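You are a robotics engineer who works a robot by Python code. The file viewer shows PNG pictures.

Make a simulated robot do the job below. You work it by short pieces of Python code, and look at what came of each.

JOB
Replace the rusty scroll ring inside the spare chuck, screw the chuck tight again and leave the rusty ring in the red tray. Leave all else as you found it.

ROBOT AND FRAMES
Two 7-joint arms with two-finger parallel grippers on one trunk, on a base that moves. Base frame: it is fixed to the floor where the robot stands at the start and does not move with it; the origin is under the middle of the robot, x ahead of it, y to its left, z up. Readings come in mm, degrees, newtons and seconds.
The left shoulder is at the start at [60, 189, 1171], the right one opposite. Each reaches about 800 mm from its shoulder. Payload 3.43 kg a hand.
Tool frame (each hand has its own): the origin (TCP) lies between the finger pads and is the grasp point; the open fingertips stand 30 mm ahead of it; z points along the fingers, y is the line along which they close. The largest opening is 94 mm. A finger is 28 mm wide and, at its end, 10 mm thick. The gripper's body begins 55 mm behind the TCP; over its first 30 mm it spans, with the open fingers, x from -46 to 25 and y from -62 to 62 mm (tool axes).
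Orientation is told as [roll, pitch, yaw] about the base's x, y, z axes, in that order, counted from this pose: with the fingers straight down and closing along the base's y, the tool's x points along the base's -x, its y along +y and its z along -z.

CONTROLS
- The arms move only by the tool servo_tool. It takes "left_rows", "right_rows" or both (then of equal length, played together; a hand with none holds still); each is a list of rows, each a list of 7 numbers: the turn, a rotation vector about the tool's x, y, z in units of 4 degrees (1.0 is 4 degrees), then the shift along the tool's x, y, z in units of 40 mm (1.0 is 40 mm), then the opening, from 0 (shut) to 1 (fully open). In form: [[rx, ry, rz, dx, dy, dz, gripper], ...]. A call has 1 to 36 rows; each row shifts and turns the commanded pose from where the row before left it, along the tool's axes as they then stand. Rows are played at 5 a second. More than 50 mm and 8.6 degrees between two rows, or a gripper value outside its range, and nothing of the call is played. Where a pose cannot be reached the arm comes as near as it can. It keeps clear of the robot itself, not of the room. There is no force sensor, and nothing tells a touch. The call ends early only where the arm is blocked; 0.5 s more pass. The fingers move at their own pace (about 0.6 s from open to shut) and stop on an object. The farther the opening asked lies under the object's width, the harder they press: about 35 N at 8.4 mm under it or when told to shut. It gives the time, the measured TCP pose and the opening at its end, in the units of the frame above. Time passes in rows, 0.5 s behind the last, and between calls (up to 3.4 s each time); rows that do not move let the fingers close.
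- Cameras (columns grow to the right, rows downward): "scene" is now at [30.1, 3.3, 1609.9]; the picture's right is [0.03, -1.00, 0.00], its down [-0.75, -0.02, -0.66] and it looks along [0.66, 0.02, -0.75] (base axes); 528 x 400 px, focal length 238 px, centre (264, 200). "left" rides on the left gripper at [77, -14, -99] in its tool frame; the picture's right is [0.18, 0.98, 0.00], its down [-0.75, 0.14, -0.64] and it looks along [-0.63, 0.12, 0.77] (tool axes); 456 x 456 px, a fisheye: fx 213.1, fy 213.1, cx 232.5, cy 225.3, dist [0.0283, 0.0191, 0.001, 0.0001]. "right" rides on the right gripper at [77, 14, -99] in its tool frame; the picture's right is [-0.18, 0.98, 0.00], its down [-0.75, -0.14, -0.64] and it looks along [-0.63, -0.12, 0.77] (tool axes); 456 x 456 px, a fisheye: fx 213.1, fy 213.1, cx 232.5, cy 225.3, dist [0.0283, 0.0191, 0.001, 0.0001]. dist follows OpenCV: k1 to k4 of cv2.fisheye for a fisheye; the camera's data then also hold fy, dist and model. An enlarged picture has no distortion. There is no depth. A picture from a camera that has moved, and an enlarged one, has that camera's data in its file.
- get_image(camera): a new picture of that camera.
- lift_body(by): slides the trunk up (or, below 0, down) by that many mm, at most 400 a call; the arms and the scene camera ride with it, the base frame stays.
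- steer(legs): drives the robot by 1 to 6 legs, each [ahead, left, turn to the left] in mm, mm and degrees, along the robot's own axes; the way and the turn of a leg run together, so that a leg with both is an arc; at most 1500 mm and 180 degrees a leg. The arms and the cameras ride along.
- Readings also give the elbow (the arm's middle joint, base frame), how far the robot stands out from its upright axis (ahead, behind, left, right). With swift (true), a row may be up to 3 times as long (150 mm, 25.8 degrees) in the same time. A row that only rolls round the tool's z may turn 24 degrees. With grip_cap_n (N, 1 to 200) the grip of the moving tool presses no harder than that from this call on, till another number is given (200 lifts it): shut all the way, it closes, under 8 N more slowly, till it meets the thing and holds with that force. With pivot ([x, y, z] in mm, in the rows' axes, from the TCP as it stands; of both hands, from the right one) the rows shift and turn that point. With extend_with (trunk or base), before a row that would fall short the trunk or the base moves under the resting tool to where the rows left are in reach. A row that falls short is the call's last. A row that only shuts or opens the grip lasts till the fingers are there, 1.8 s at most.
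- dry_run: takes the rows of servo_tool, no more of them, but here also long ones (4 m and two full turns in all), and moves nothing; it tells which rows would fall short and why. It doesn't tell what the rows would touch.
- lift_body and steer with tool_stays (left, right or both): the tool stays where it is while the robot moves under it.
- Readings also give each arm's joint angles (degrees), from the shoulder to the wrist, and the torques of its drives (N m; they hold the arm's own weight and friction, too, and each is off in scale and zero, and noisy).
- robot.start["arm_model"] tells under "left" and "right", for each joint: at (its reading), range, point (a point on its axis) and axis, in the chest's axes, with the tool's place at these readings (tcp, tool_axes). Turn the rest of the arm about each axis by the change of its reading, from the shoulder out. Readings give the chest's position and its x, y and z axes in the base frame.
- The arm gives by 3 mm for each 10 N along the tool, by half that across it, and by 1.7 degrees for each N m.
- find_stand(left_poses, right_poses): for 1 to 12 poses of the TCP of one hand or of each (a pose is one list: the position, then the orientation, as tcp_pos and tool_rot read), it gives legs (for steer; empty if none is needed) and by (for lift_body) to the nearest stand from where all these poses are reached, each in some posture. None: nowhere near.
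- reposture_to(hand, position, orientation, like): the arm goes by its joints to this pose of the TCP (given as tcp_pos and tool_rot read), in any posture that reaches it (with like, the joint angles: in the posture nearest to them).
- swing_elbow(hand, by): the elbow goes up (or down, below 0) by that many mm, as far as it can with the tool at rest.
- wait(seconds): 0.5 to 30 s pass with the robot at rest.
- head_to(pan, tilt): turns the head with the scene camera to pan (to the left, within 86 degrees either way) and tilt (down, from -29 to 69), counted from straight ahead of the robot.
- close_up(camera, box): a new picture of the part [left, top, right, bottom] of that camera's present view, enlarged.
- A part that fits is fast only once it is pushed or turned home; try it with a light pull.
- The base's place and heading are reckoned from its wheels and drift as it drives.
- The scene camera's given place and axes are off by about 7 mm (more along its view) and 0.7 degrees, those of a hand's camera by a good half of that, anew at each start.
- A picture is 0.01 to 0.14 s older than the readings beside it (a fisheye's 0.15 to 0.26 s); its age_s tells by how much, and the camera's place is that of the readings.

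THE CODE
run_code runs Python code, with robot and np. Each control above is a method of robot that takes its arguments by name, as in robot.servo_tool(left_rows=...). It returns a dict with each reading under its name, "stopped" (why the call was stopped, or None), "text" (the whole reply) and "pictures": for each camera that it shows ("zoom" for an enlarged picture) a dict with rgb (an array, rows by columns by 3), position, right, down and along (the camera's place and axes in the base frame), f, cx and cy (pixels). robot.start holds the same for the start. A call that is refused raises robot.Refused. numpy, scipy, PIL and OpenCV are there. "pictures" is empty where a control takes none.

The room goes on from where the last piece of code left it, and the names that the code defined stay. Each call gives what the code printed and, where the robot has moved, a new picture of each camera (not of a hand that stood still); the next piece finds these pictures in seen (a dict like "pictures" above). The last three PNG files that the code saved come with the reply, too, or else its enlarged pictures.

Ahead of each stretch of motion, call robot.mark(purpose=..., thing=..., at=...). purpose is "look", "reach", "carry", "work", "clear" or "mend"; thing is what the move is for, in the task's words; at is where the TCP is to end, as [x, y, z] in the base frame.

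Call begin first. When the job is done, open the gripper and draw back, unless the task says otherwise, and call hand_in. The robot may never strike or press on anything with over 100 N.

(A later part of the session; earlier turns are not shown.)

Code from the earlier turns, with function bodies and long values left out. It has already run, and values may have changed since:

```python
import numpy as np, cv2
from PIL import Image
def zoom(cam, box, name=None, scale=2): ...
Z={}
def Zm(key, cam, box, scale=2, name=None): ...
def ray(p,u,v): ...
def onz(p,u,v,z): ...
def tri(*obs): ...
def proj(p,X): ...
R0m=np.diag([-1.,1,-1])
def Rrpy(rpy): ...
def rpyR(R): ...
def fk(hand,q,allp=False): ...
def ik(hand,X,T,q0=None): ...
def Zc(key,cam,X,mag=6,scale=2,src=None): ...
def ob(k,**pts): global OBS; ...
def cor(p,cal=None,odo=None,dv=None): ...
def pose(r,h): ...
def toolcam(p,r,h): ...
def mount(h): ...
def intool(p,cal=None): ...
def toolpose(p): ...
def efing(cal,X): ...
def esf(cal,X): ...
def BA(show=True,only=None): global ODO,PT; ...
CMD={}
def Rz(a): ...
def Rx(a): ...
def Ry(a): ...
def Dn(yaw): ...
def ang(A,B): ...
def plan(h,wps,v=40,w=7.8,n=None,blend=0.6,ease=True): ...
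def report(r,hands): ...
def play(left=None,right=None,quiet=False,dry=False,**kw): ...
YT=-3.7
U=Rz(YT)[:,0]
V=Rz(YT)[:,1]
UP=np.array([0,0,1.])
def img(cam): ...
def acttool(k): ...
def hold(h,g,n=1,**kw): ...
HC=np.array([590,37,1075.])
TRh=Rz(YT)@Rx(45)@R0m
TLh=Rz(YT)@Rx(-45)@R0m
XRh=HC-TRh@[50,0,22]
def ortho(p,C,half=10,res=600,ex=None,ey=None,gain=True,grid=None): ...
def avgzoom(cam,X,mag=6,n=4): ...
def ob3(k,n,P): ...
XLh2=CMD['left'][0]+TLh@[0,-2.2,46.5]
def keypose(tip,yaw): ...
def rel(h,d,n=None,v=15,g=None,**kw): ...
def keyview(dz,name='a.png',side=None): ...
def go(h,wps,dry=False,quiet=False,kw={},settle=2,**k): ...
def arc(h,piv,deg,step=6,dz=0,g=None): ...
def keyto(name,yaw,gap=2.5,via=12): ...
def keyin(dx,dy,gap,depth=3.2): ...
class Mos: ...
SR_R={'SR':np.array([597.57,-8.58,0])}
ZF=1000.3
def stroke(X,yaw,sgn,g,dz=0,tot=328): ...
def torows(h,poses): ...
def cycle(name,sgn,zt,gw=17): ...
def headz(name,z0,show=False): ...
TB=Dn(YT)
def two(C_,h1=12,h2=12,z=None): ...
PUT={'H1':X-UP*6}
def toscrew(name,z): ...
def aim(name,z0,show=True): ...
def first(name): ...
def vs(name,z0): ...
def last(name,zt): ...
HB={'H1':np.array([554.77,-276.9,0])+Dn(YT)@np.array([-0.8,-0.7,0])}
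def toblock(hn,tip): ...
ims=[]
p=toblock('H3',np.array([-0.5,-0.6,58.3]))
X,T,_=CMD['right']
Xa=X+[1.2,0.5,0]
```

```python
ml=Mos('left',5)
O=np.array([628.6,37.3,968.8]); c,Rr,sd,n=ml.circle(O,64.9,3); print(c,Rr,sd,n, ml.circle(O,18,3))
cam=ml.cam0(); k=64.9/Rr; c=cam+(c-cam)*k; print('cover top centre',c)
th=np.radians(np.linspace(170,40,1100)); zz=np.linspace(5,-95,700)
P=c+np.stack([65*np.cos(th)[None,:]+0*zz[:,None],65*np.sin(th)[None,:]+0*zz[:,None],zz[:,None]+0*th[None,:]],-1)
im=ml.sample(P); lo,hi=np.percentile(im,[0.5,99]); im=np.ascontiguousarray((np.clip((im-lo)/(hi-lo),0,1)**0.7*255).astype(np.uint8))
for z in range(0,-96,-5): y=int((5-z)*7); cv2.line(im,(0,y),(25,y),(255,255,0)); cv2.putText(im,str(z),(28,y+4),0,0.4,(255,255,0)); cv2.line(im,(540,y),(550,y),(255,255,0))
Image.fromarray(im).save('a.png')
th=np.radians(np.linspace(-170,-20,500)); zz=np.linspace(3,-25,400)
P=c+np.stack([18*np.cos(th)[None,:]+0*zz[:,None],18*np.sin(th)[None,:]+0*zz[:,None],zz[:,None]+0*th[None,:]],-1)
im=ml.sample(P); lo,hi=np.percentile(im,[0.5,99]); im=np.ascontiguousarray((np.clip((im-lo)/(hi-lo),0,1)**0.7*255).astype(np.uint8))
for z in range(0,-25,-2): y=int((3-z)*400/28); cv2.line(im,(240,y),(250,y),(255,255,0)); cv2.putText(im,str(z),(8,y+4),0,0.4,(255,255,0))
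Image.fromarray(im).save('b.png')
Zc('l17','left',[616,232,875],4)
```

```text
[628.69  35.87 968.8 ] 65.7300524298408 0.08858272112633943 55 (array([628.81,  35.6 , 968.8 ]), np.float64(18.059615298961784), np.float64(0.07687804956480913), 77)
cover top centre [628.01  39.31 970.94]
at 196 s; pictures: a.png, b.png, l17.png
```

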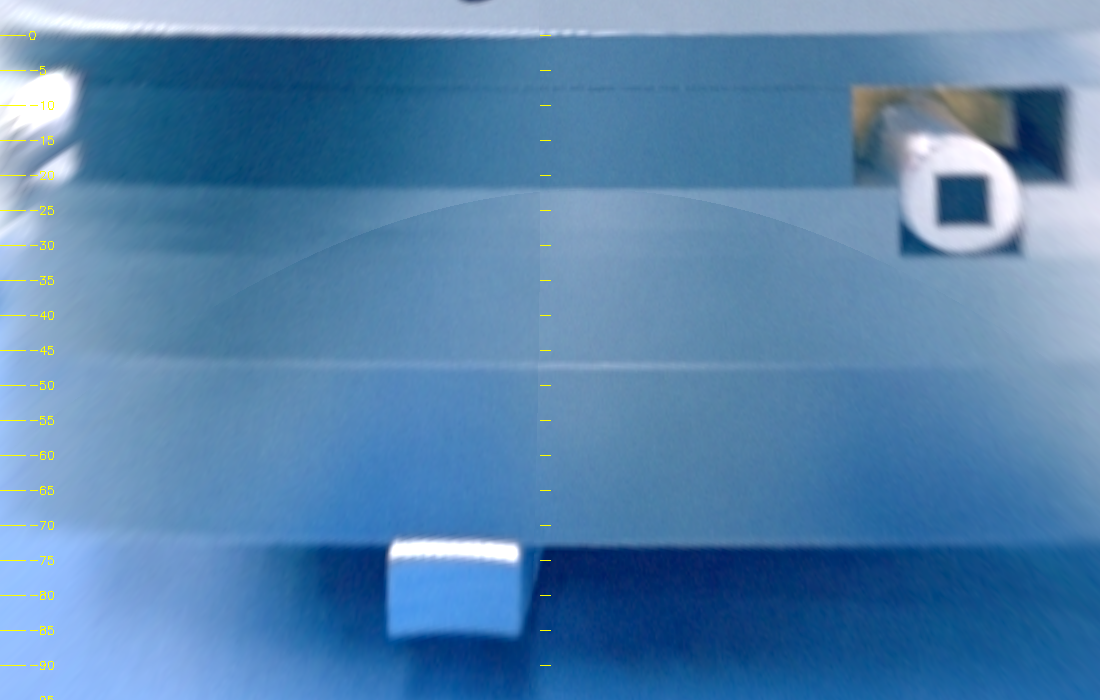

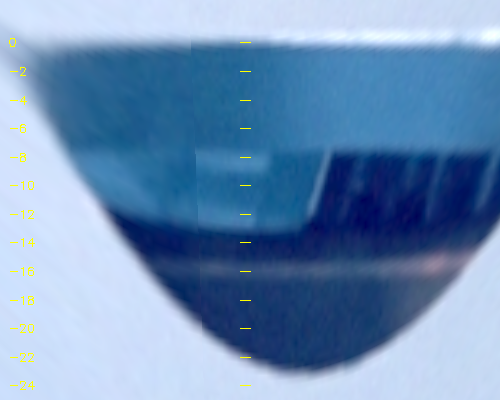

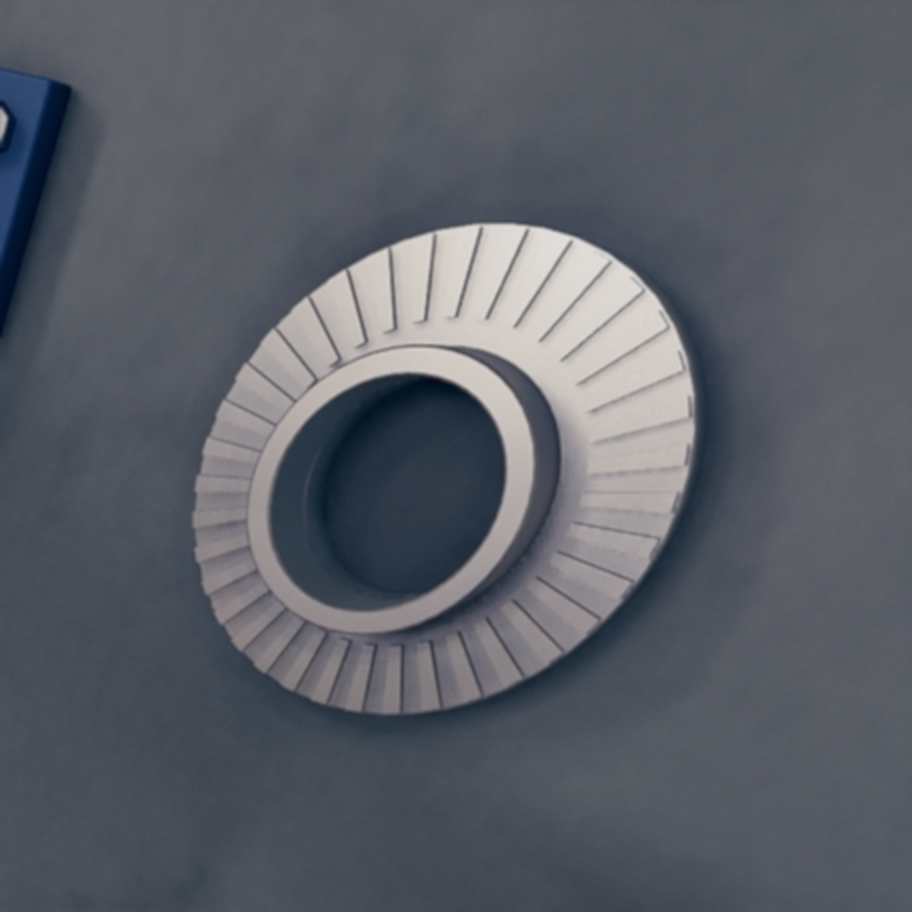

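```python
X,T,_=CMD['right']; Xd=np.array([X[0]-0.3,X[1],922.3]); PUT['H3']=Xd
r=go('right',[(Xd,T,0,4)],blend=0,ease=False,settle=0)
OC=np.array([627.7,38.6,969.0]); XC=OC-V*38.15+UP*19
robot.mark(purpose='reach',thing='chuck cover',at=XC.tolist())
hold('right',20,quiet=True)
p=plan('right',[(Xd+UP*32,None,20,20),(np.array([595,-150,1030.]),TB,60),(XC+UP*40-V*8,TB,66),(XC+UP*17,TB,66,10)],v=40); p+=[p[-1]]*2
if play(right=p,dry=True):
    r=play(right=p)
    m=Mos('right'); c,Rr,sd,n=m.circle(OC,64.9,2.5); print(c,Rr,n,m.circle(OC,18,2.5)); cam=m.cam0(); c=cam+(c-cam)*64.9/Rr; print(c)
    Image.fromarray(m.ortho(OC,75,900,grid=10,circles=(18,65))).save('a.png')
```

```text
right t 197.0 pos [ 548.2 -356.5  920.8] err [-2.76 -0.08 -1.5 ] rot err [-0.1   0.01 -0.2 ] w 8.3 
   q [35.6, 41.9, 44.5, 85.4, -0.9, 8.1, -35.9] tq [-0.06, -12.94, -6.61, -1.15, -0.05, -0.03, -0.01] chest z 1295.8
dry 17 every row is in reach
right t 201.9 pos [ 623.8   -0.9 1001.4] err [-1.44 -1.43 -3.6 ] rot err [-0.4   0.03 -0.2 ] w 66.5 
   q [-27.2, 28.7, 40.9, 91.3, -0.9, 19.2, 26.8] tq [0.23, -12.47, -7.54, -2.25, 0.06, 0.01, -0.02] chest z 1290.1
[630.96  38.77 969.  ] 65.9547394188826 70 (array([630.89,  38.65, 969.  ]), np.float64(18.334017737975852), np.float64(0.062285469488745714), 67)
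[629.56  38.53 971.23]
at 202 s; pictures: scene, right, a.png
```

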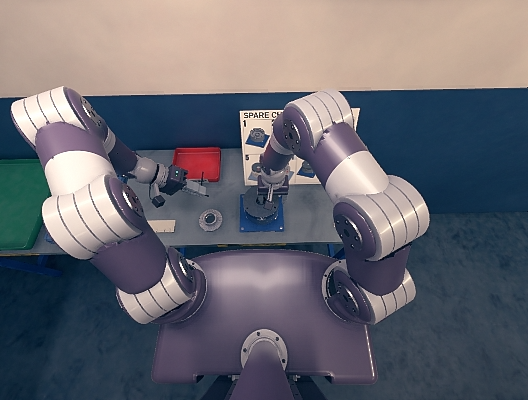

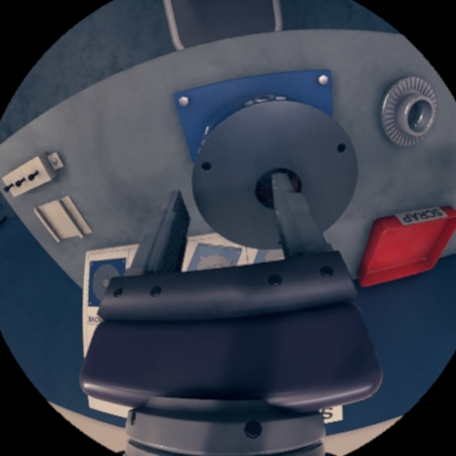

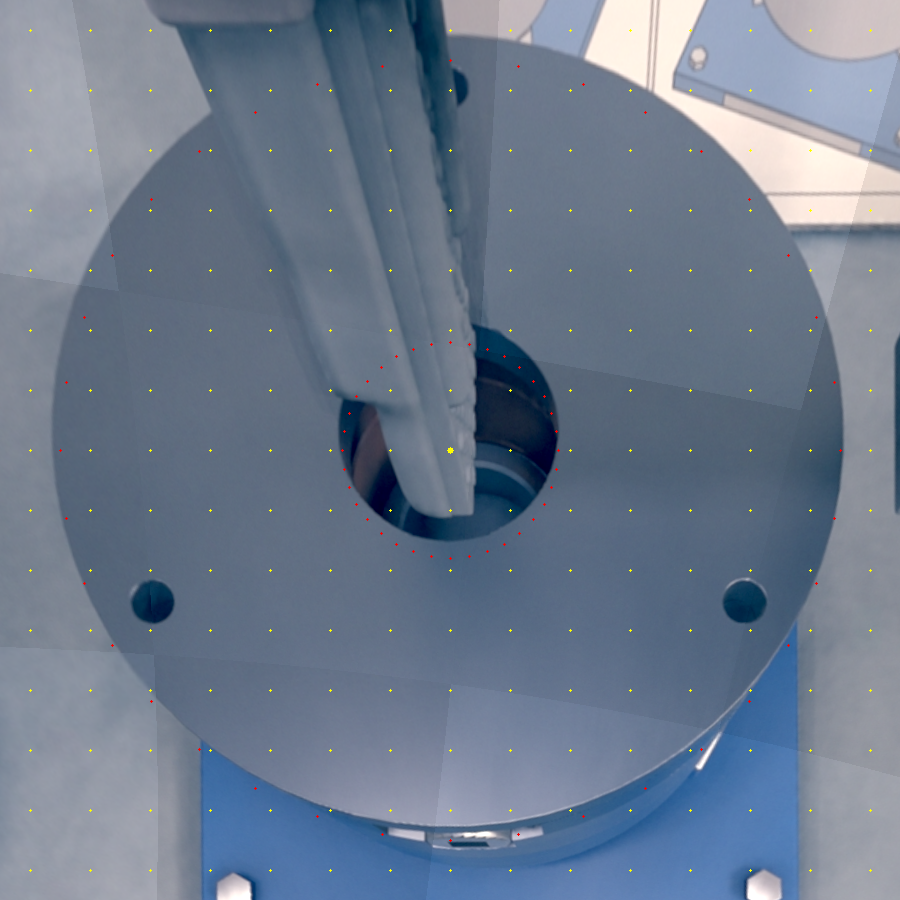

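```python
XC=np.array([629.3,38.5,971.0])-V*38.15+UP*19
r=go('right',[(XC+UP*10,TB,66,5),(XC,TB,66,5)],blend=0,ease=False,settle=0)
r=hold('right',0)
Zc('r18','right',OC,1.8)
robot.mark(purpose='carry',thing='chuck cover, to the bench right of the chuck',at=[622,-183,905])
r=go('right',[(XC+UP*9,TB,0,3)],blend=0,ease=False,settle=2)
Zc('l18','left',[628,38,950],3.5)
```

```text
right t 203.1 pos [625.9  -1.5 988.5] err [-0.94 -1.93 -1.5 ] rot err [-0.4   0.03 -0.2 ] w 66.5 
   q [-27.0, 31.0, 41.3, 89.8, -0.9, 18.0, 26.7] tq [-0.3, -12.19, -7.51, -2.07, -0.03, -0.08, 0.02] chest z 1290.1
right t 208.3 pos [625.5  -1.3 988.6] err [-1.34 -1.73 -1.4 ] rot err [-0.09  0.11  0.  ] w 52.2 
   q [-27.0, 31.1, 41.2, 89.7, -0.4, 18.1, 25.9] tq [-0.13, -11.65, -7.14, -2.05, -0.21, -0.29, 0.14] chest z 1290.1
right t 209.4 pos [625.4  -2.4 994. ] err [-1.44 -2.83 -5.  ] rot err [-0.78  0.25 -0.2 ] w 52.2 
   q [-27.2, 30.3, 41.0, 90.3, -1.9, 18.8, 27.8] tq [0.81, -16.03, -10.8, -3.62, -0.05, 0.17, -0.13] chest z 1289.0
at 209 s; pictures: scene, right, r18.png, l18.png
```

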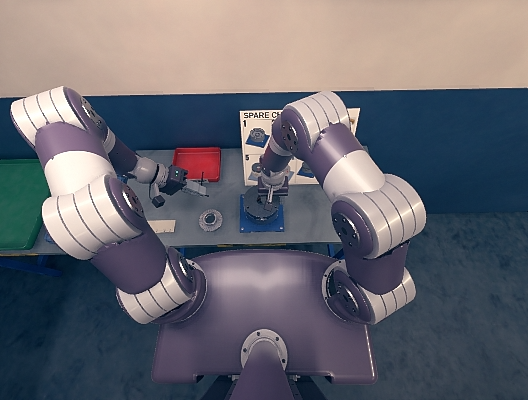

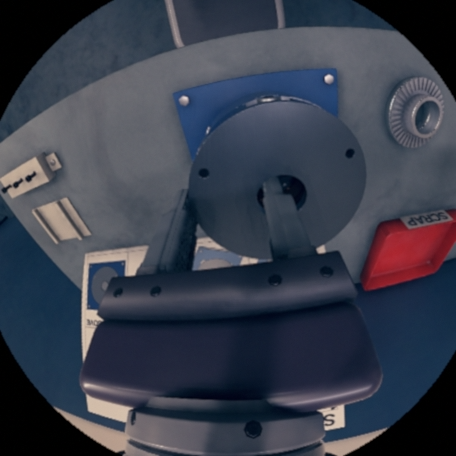

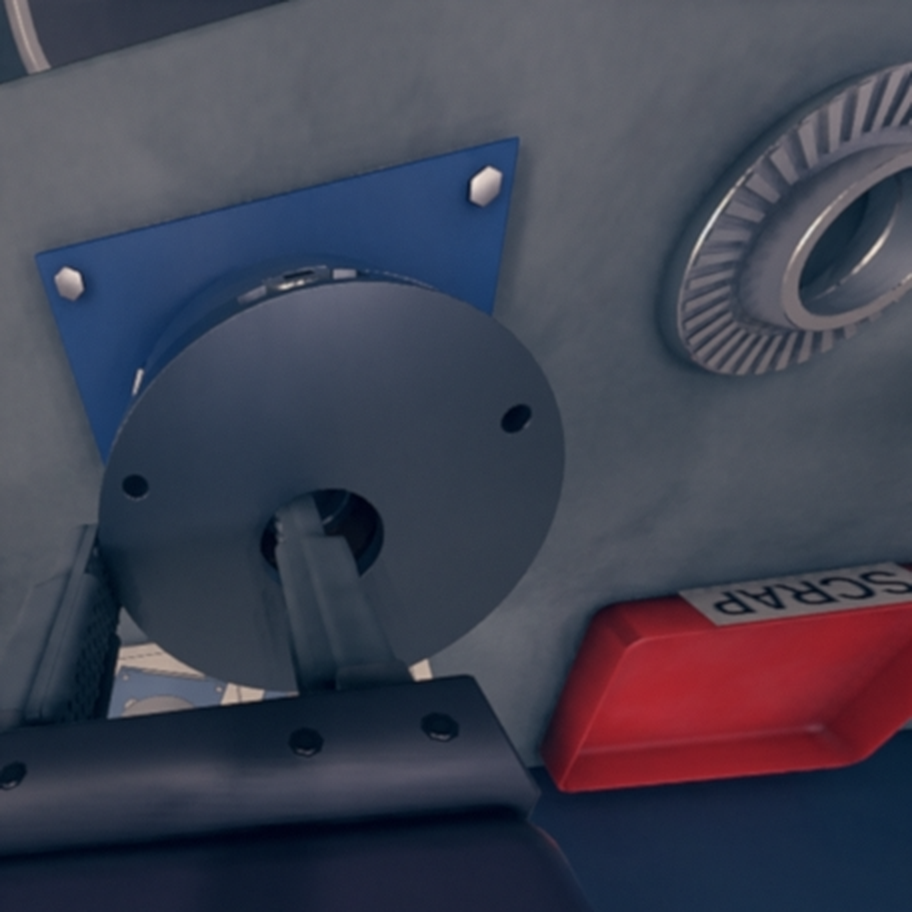

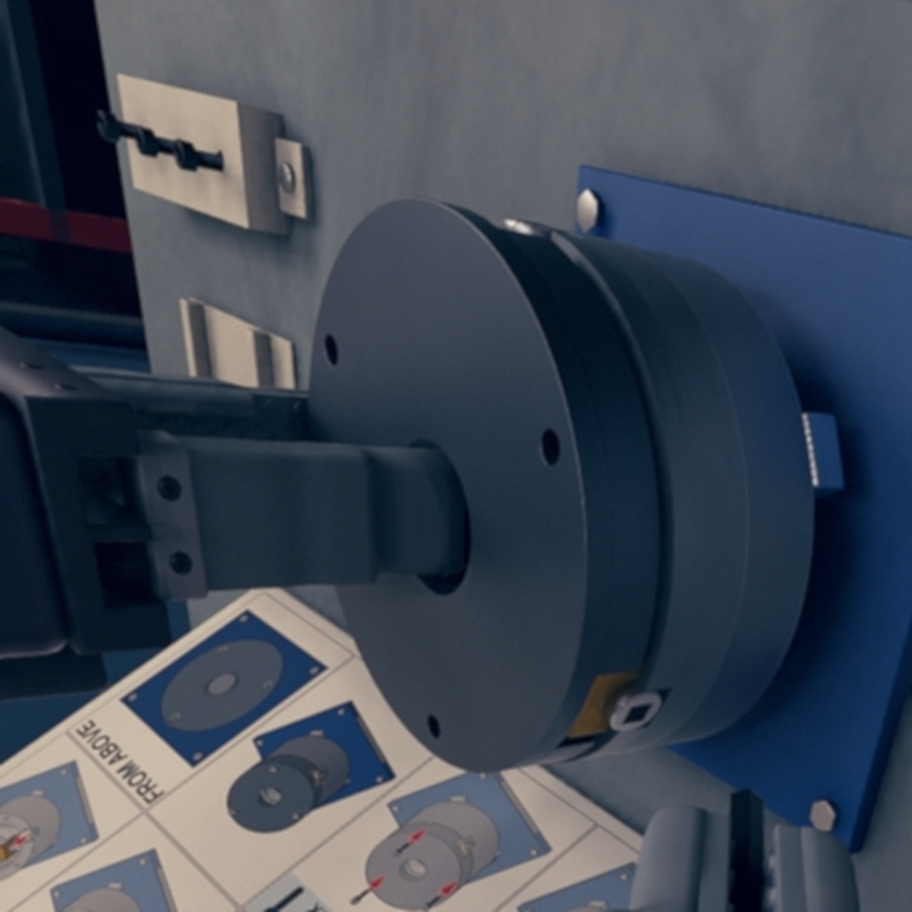

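```python
XCB=np.array([618,-183,902.5])
p=plan('right',[(XC+UP*36,TB,0,9),(XC+UP*42+[0,-25,0],TB,0,20),(np.array([619,-176,1028.]),TB,0,30),(XCB+UP*60,TB,0,30),(XCB+UP*14,TB,0,20),(XCB+UP*7,TB,0,5)],blend=0.5); p+=[p[-1]]
print(np.array([a[0] for a in p]))
if play(right=p,dry=True):
    r=play(right=p)
    Zc('l19','left',[628,38,950],3.5); Zc('s19','scene',[620,-50,900],4)
```

```text
[[ 626.84    0.43 1001.95]
 [ 626.84    0.43 1010.06]
 [ 626.84    0.19 1018.85]
 [ 626.83   -5.67 1026.39]
 [ 626.6   -24.09 1030.67]
 [ 625.47  -50.88 1031.26]
 [ 623.96  -80.24 1030.53]
 [ 622.43 -109.68 1029.75]
 [ 620.91 -139.09 1028.94]
 [ 619.49 -165.9  1025.3 ]
 [ 618.68 -177.92 1005.63]
 [ 618.24 -181.33  977.2 ]
 [ 618.02 -182.87  952.8 ]
 [ 618.   -183.    932.91]
 [ 618.   -183.    917.53]
 [ 618.   -183.    911.18]
 [ 618.   -183.    909.5 ]
 [ 618.   -183.    909.5 ]]
dry 18 every row is in reach
right t 215.2 pos [ 619.5 -184.9  904. ] err [ 1.5 -1.9 -5.5] rot err [-0.69  0.25 -0.1 ] w 52.2 
   q [3.3, 42.2, 47.1, 84.6, -6.1, 6.2, 1.5] tq [0.22, -16.35, -9.18, -2.07, 0.01, -0.12, 0.01] chest z 1289.1
at 216 s; pictures: scene, right, l19.png, s19.png
```

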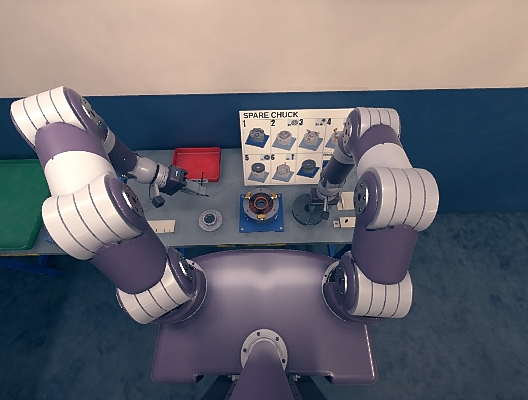

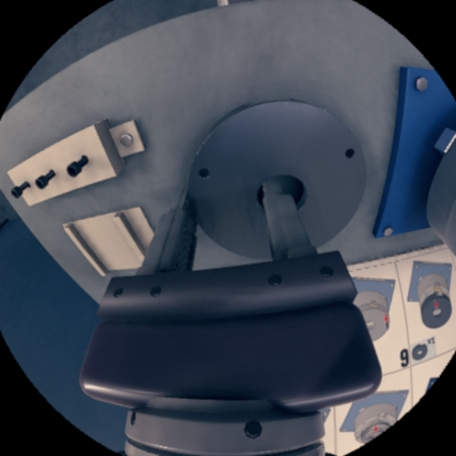

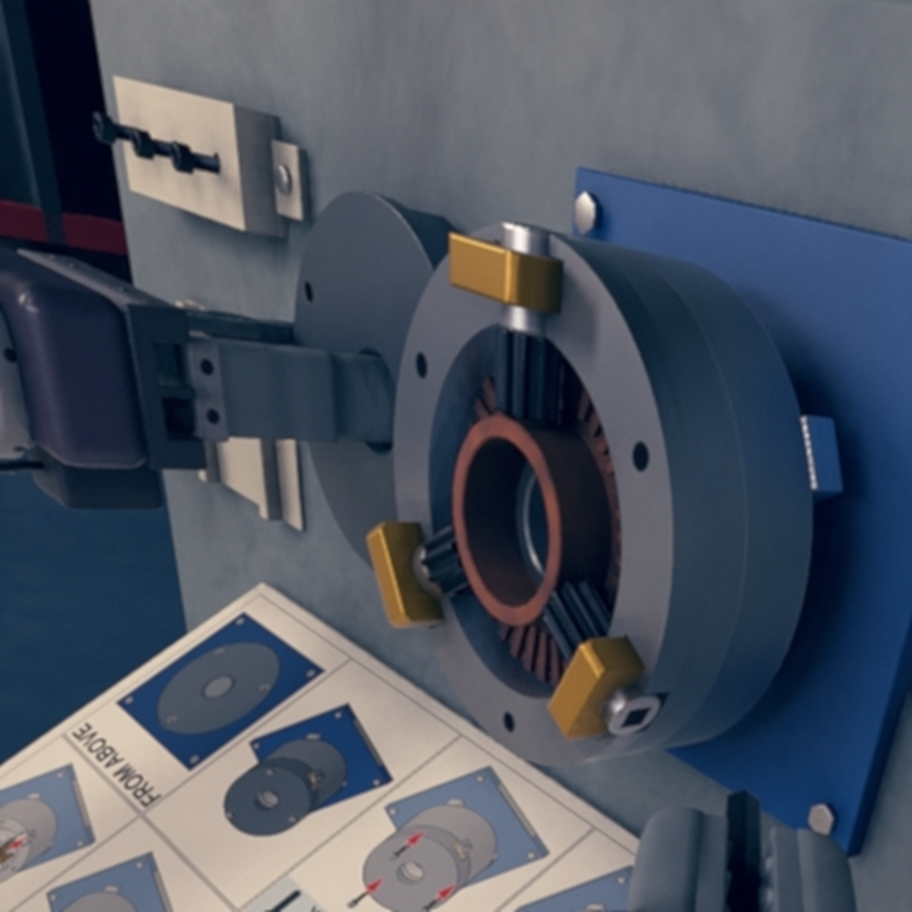

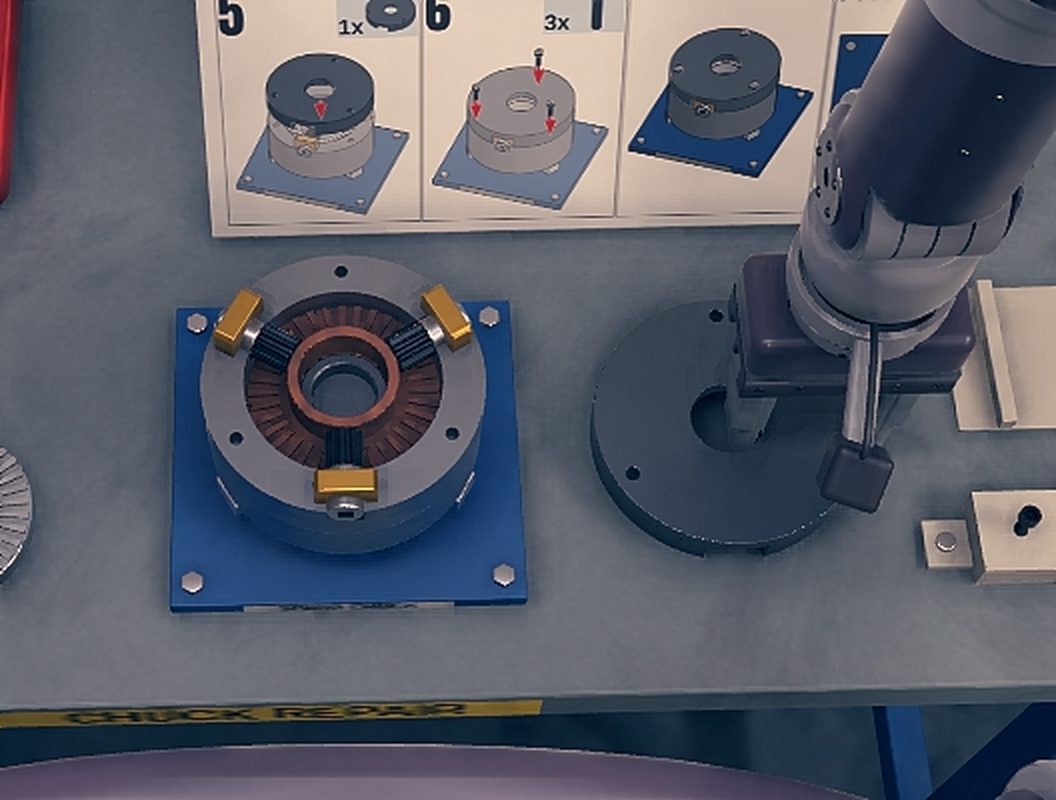

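```python
r=go('right',[(XCB,TB,0,2.5)],blend=0,ease=False,settle=0)
assert r['right_joint torques'][1]>-14.5
robot.mark(purpose='reach',thing='hex key (right hand takes it, to free the left)',at=XRh.tolist())
r=hold('right',66,quiet=True)
XRpre=XRh-TRh[:,2]*30
pr=plan('right',[(XCB+UP*35,TB,66,15),(np.array([630,-130,1060.]),Rz(YT)@Rx(25)@R0m,40),(XRpre-TRh[:,2]*30,TRh,22),(XRpre,TRh,22,15)])
pl=plan('left',[(XLh2,TLh,0)],n=len(pr)-3)
pr+=[pr[-1]]*2
if play(left=pl,right=pr,dry=True):
    r=play(left=pl,right=pr)
    Zc('r20','right',HC,2.5); Zc('l20','left',[628,38,950],2.5); Zc('s20','scene',HC,6)
```

```text
right t 218.5 pos [ 618.6 -184.   900.8] err [ 0.6 -1.  -1.7] rot err [-0.29  0.22 -0.1 ] w 52.2 
   q [3.3, 42.8, 46.9, 84.3, -2.8, 6.0, -1.9] tq [0.72, -13.2, -7.37, -2.1, 1.03, -0.4, -0.68] chest z 1290.0
dry 15 every row is in reach
left t 223.1 pos [ 597.8   45.3 1088. ] err [-1.79 -0.5   0.48] rot err [-0.01 -0.1   0.1 ] w 4.5 
   q [-5.1, 14.9, 46.2, 107.0, 84.7, 44.8, -73.2] tq [-0.4, -6.52, -8.47, -2.11, 0.15, 0.91, -0.04] chest z 1289.4
right t 223.1 pos [ 636.8   -3.3 1109.1] err [-0.72 -0.38 -2.67] rot err [-0.31 -0.08 -0.3 ] w 22.5 
   q [-3.3, 8.8, 56.4, 88.0, 67.2, 49.7, -54.0] tq [-0.16, -9.98, -8.51, -2.89, 0.39, 0.64, 0.0] chest z 1289.4
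at 223 s; pictures: scene, right, left, r20.png, l20.png, s20.png
```

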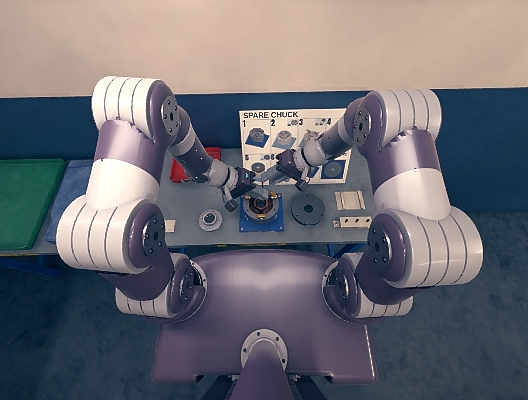

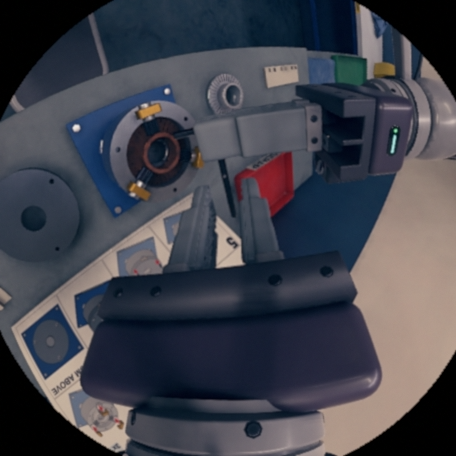

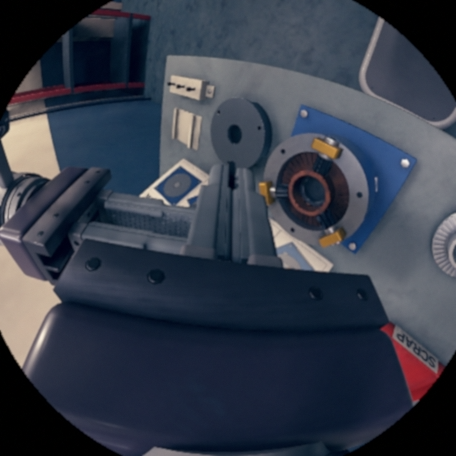

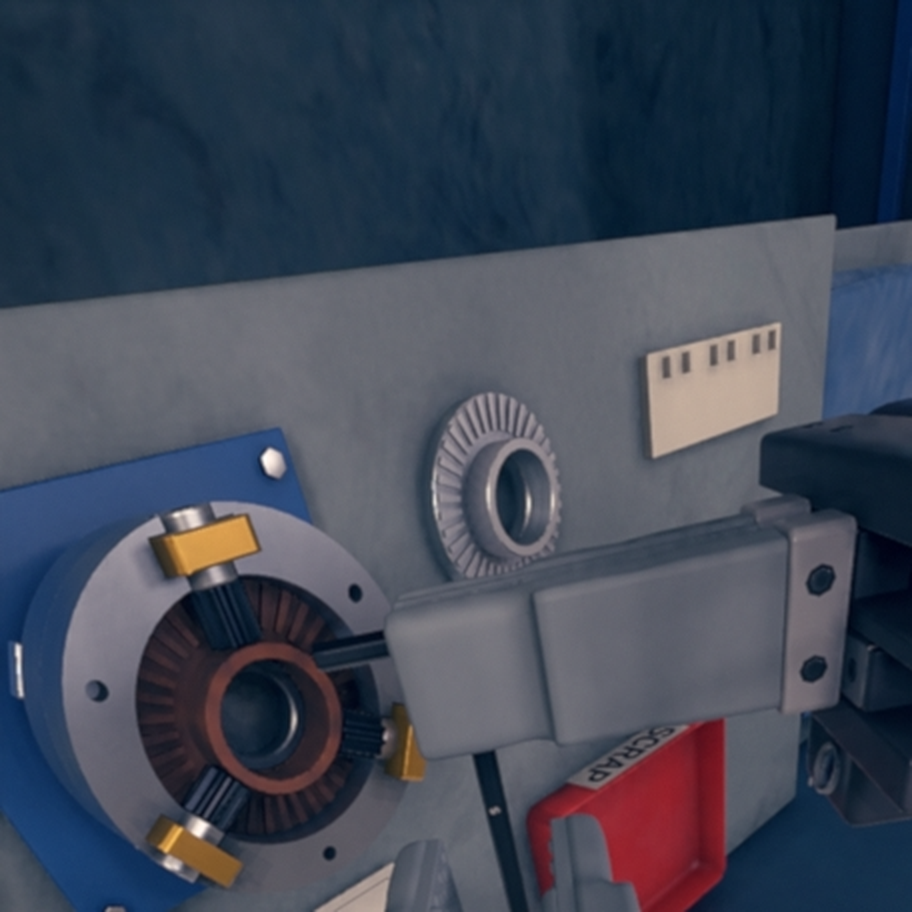

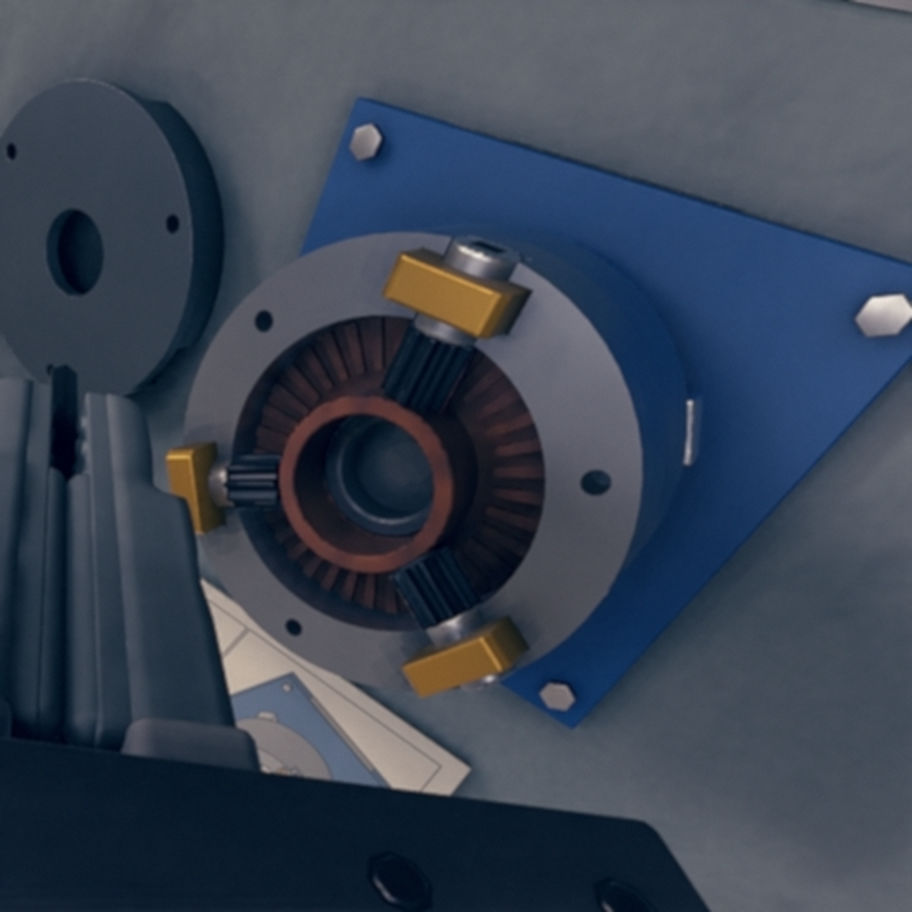

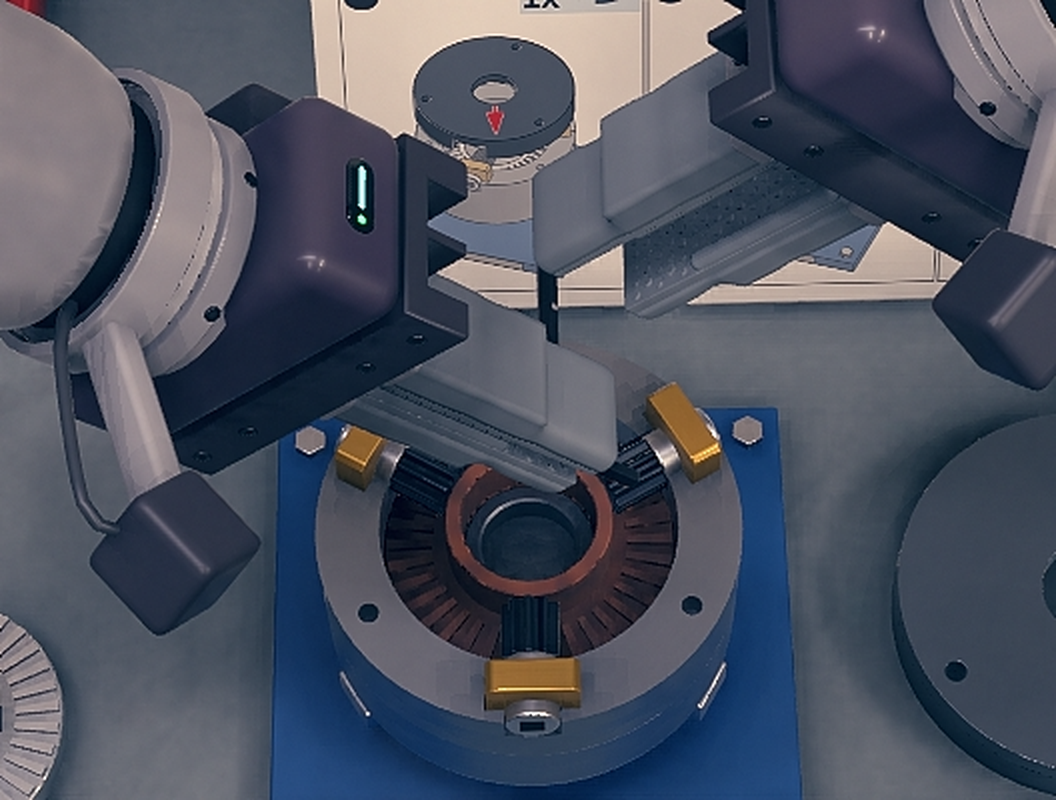

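```python
q=intool(Z['r20'])
for z in (51.5,):
    print('five',onz(q,494,811,z-2.5),'arm',onz(q,485,755,z),onz(q,517,905,z),'short',onz(q,316,657,z))
P,e=tri((cor(Z['r20']),494,811),(cor(Z['s20']),555,307)); X,T=toolpose(Z['r20']); print(T.T@(P-X),e)
ml=Mos('left',5); mr=Mos('right',5); OB=np.array([628.3,37.8,947.3])
for m in (ml,mr):
    print(m.circle(OB,65,3,angs=np.arange(0,360,3)),m.circle(OB,45,3,angs=np.arange(0,360,3)),m.circle(OB+UP*7,22,2,sign=-1),m.circle(OB+UP*7,19,1.5,sign=1))
Image.fromarray(ml.ortho(OB,72,1008,grid=5)).save('a.png'); Image.fromarray(mr.ortho(OB,72,1008,grid=5)).save('b.png')
M20=(ml,mr)
```

```text
five [ 8.73 -1.87 49.  ] arm [21.76 -1.3  51.5 ] [-20.86  -1.85  51.5 ] short [ 49.33 -31.87  51.5 ]
[10.87 -1.64 45.94] [0.62 0.62]
(array([630.53,  38.18, 947.3 ]), np.float64(65.10849189526124), np.float64(0.05804400065727763), 91) (array([630.53,  38.17, 947.3 ]), np.float64(45.56041012040454), np.float64(0.04277767641820323), 103) (array([628.92,  38.54, 954.3 ]), np.float64(24.563287486227633), np.float64(0.07141919291023036), 44) (array([628.99,  39.15, 954.3 ]), np.float64(20.325177517716387), np.float64(0.06859294653498714), 77)
(array([629.22,  40.81, 947.3 ]), np.float64(65.39588940828745), np.float64(0.05529843492510078), 83) (array([629.25,  40.82, 947.3 ]), np.float64(45.773582413670674), np.float64(0.04239970508275284), 95) (array([627.34,  37.73, 954.3 ]), np.float64(23.376125196392323), np.float64(0.07371383030784544), 38) (array([628.2 ,  39.45, 954.3 ]), np.float64(20.503648594480968), np.float64(0.0704051076448151), 85)
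at 223 s; pictures: a.png, b.png
```

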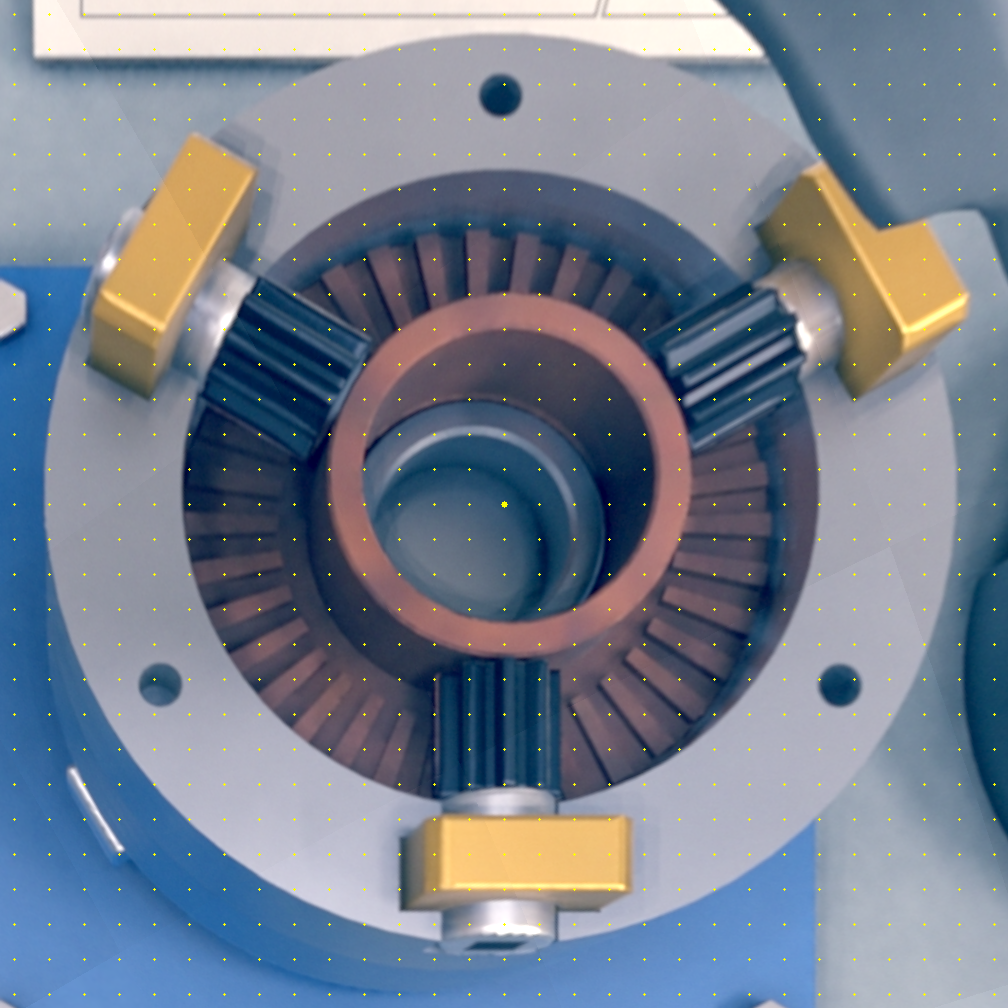

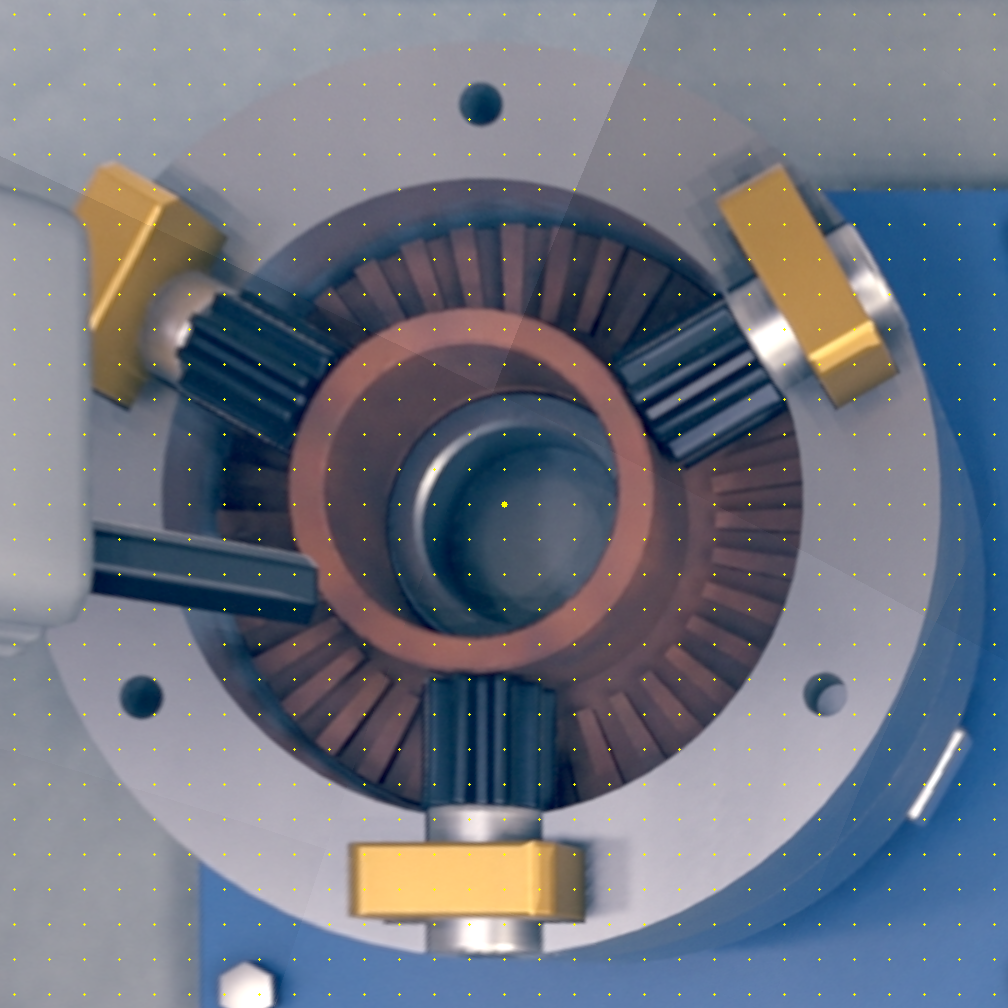

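```python
def chuckcam(m,OB):
    c,R1,_,_=m.circle(OB,65,3,angs=np.arange(0,360,3)); cam=m.cam0(); k=65/R1; return c,k,cam
CC=[chuckcam(m,OB) for m in M20]
def ray2(i,u,v):
    c,k,cam=CC[i]; P=OB+U*(504-v)/7+V*(504-u)/7; B=np.stack([U,V,UP])
    o=B@(cam-c)*k; d=B@(P-cam); return o,d/np.linalg.norm(d)
def tri2(a,b):
    A=np.zeros((3,3)); bb=np.zeros(3); L=[]
    for i,uv in enumerate((a,b)):
        o,d=ray2(i,*uv); M=np.eye(3)-np.outer(d,d); A+=M; bb+=M@o; L.append((o,M))
    X=np.linalg.solve(A,bb); return X,round(float(np.linalg.norm(L[0][1]@(X-L[0][0]))),2)
print('ret top c',tri2((527.5,854),(451.5,880.5)),'corners',tri2((631,818),(553,843)),tri2((424,890),(350,918)))
print('hub top',tri2((509,475),(471,490)))
print('boss top',tri2((483,522),(510,515)))
for i,(nm,uv,z) in enumerate([]): pass
def onp(i,u,v,z): o,d=ray2(i,u,v); return o+d*(z-o[2])/d[2]
print('gear',onp(0,435,672,-1),onp(0,560,672,-1),onp(0,438,797,-1),onp(0,562,797,-1),'shank',onp(0,441,945,-1),onp(0,556,945,-1))
print('ret base',onp(0,404,911,0),onp(0,404,838,0),onp(1,585,920,0),onp(1,585,850,0))
print('hub R',onp(0,327,475,4),onp(0,692,475,4),onp(0,362,475,4),onp(0,657,475,4))
print([ray2(i,0,0)[0] for i in (0,1)],[CC[i][2]+(CC[i][0]-CC[i][2])*CC[i][1] for i in (0,1)])
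XRh2=XRpre+TRh@[-0.3,-1.6,28]
p=plan('right',[(XRh2,TRh,20,12)])
r=play(right=p+[(XRh2,TRh,0)])
Zc('r21','right',HC,3)
```

```text
ret top c (array([-54.79,  -0.35,  11.15]), 0.17) corners (array([-49.85, -14.23,  11.37]), 0.04) (array([-59.74,  13.56,  10.93]), 0.3)
hub top (array([ 0.09, -0.02,  3.93]), 0.03)
boss top (array([-0.02, -0.24, -9.6 ]), 0.42)
gear [-25.81   9.07  -1.  ] [-25.81  -8.84  -1.  ] [-43.72   8.64  -1.  ] [-43.72  -9.13  -1.  ] shank [-64.93   8.21  -1.  ] [-64.93  -8.27  -1.  ]
ret base [-60.24  13.74   0.  ] [-49.83  13.74   0.  ] [-59.79 -14.55   0.  ] [-49.85 -14.55   0.  ]
hub R [ 0.02 25.46  4.  ] [  0.02 -25.62   4.  ] [ 0.02 20.56  4.  ] [  0.02 -20.72   4.  ]
[array([-100.04,   63.85,  212.97]), array([ -71.58, -102.68,  248.79])] [array([630.37,  38.29, 947.66]), array([628.74,  40.22, 948.82])]
right t 224.8 pos [ 639.4   15.6 1087.4] err [ 0.37 -0.09 -3.44] rot err [-0.31 -0.08 -0.1 ] w 4.6 
   q [-6.4, 11.8, 58.3, 85.3, 71.2, 47.7, -56.1] tq [-0.09, -10.88, -8.55, -3.13, 0.61, 0.91, 0.08] chest z 1289.4
at 225 s; pictures: scene, right, r21.png
```

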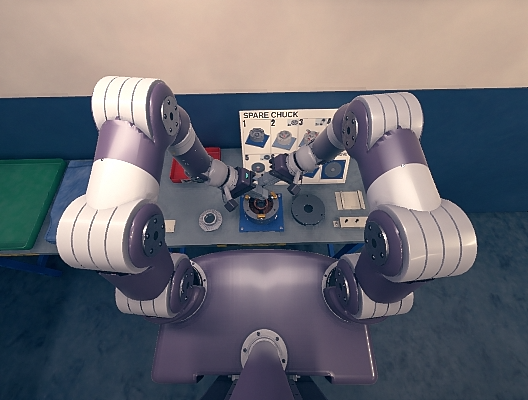

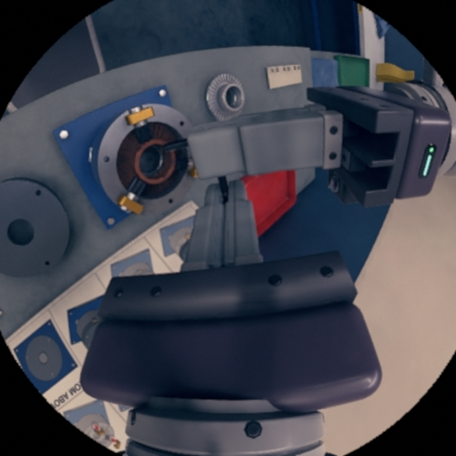

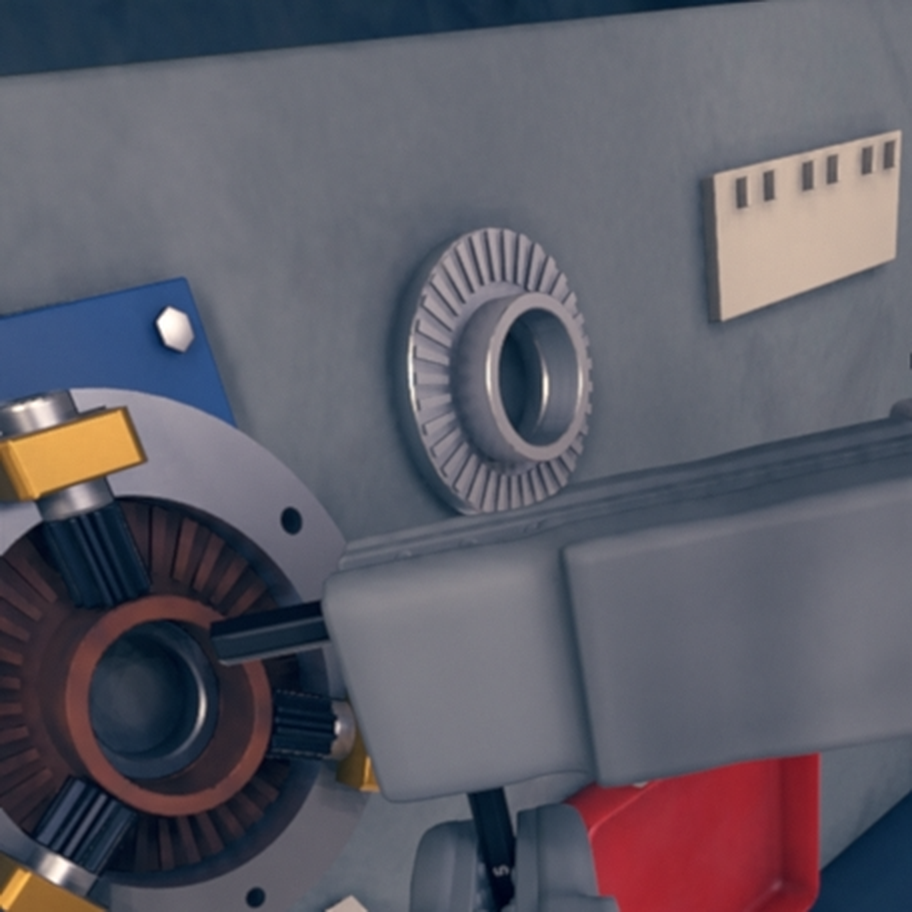

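```python
HANDOVER2=dict(R=tuple(CMD['right']),L=tuple(CMD['left']))
OB=np.array([629.2,37.5,947.3]); B=np.stack([U,V,UP],1)
def ch(r_,a,z,o=None): return (OB if o is None else o)+Rz(YT+a)@np.array([r_,0,z])
XRET=ch(55,180,1.5+30)
robot.mark(purpose='reach',thing='front retainer',at=XRET.tolist())
hold('left',22,quiet=True)
WR=np.array([620,-150,1018.])
pl=plan('left',[(XLh2-TLh[:,2]*28,TLh,22,20),(np.array([580,70,1075.]),Rz(YT)@Rx(-10)@R0m,38),(XRET+UP*35,TB,38),(XRET+UP*16,TB,38,10)])
pr=[tuple(CMD['right'])]*2+plan('right',[(XRh2+[0,-90,0],TRh,0),(WR,TRh,0)],v=35)
pl+=[pl[-1]]*2
def loc(m,top=0,R1=65,R2=45.5):
    c,Ra,_,n=m.circle(OB+UP*top,R1,3,angs=np.arange(0,360,3)); c2,Rb,_,n2=m.circle(c,R2*Ra/R1,2,angs=np.arange(0,360,3)); cam=m.cam0()
    o1=cam+(c-cam)*R1/Ra; o2=cam+(c2-cam)*R2/Rb; print('rim',o1,n,'cavity',o2,n2); return (o1*n+o2*n2)/(n+n2)
if play(left=pl,right=pr,dry=True):
    r=play(left=pl,right=pr)
    m=Mos('left'); o=loc(m)
    Image.fromarray(m.ortho(ch(55,180,11.2,o),30,720,grid=2)).save('a.png')
    Zc('l22','left',[600,430,862],4)
```

```text
dry 13 every row is in reach
left t 229.0 pos [572.7  40.4 995.1] err [-1.61 -0.65  0.3 ] rot err [ 0.   0.  -0.1] w 38.2 
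   q [-33.6, 51.5, -3.1, 128.1, 1.7, 3.4, 33.2] tq [-0.28, -8.75, -6.81, -1.21, -0.16, 0.12, -0.02] chest z 1290.6
right t 229.0 pos [ 618.7 -150.3 1016.3] err [-1.3 -0.3 -1.7] rot err [-0.09  0.11 -0.2 ] w 4.6 
   q [21.4, 27.6, 58.2, 75.3, 53.2, 54.3, -68.5] tq [0.26, -11.73, -7.52, -2.06, 0.3, 0.86, -0.02] chest z 1290.6
rim [630.21  38.71 945.94] 44 cavity [637.02  38.91 938.39] 40
at 229 s; pictures: scene, right, left, a.png, l22.png
```

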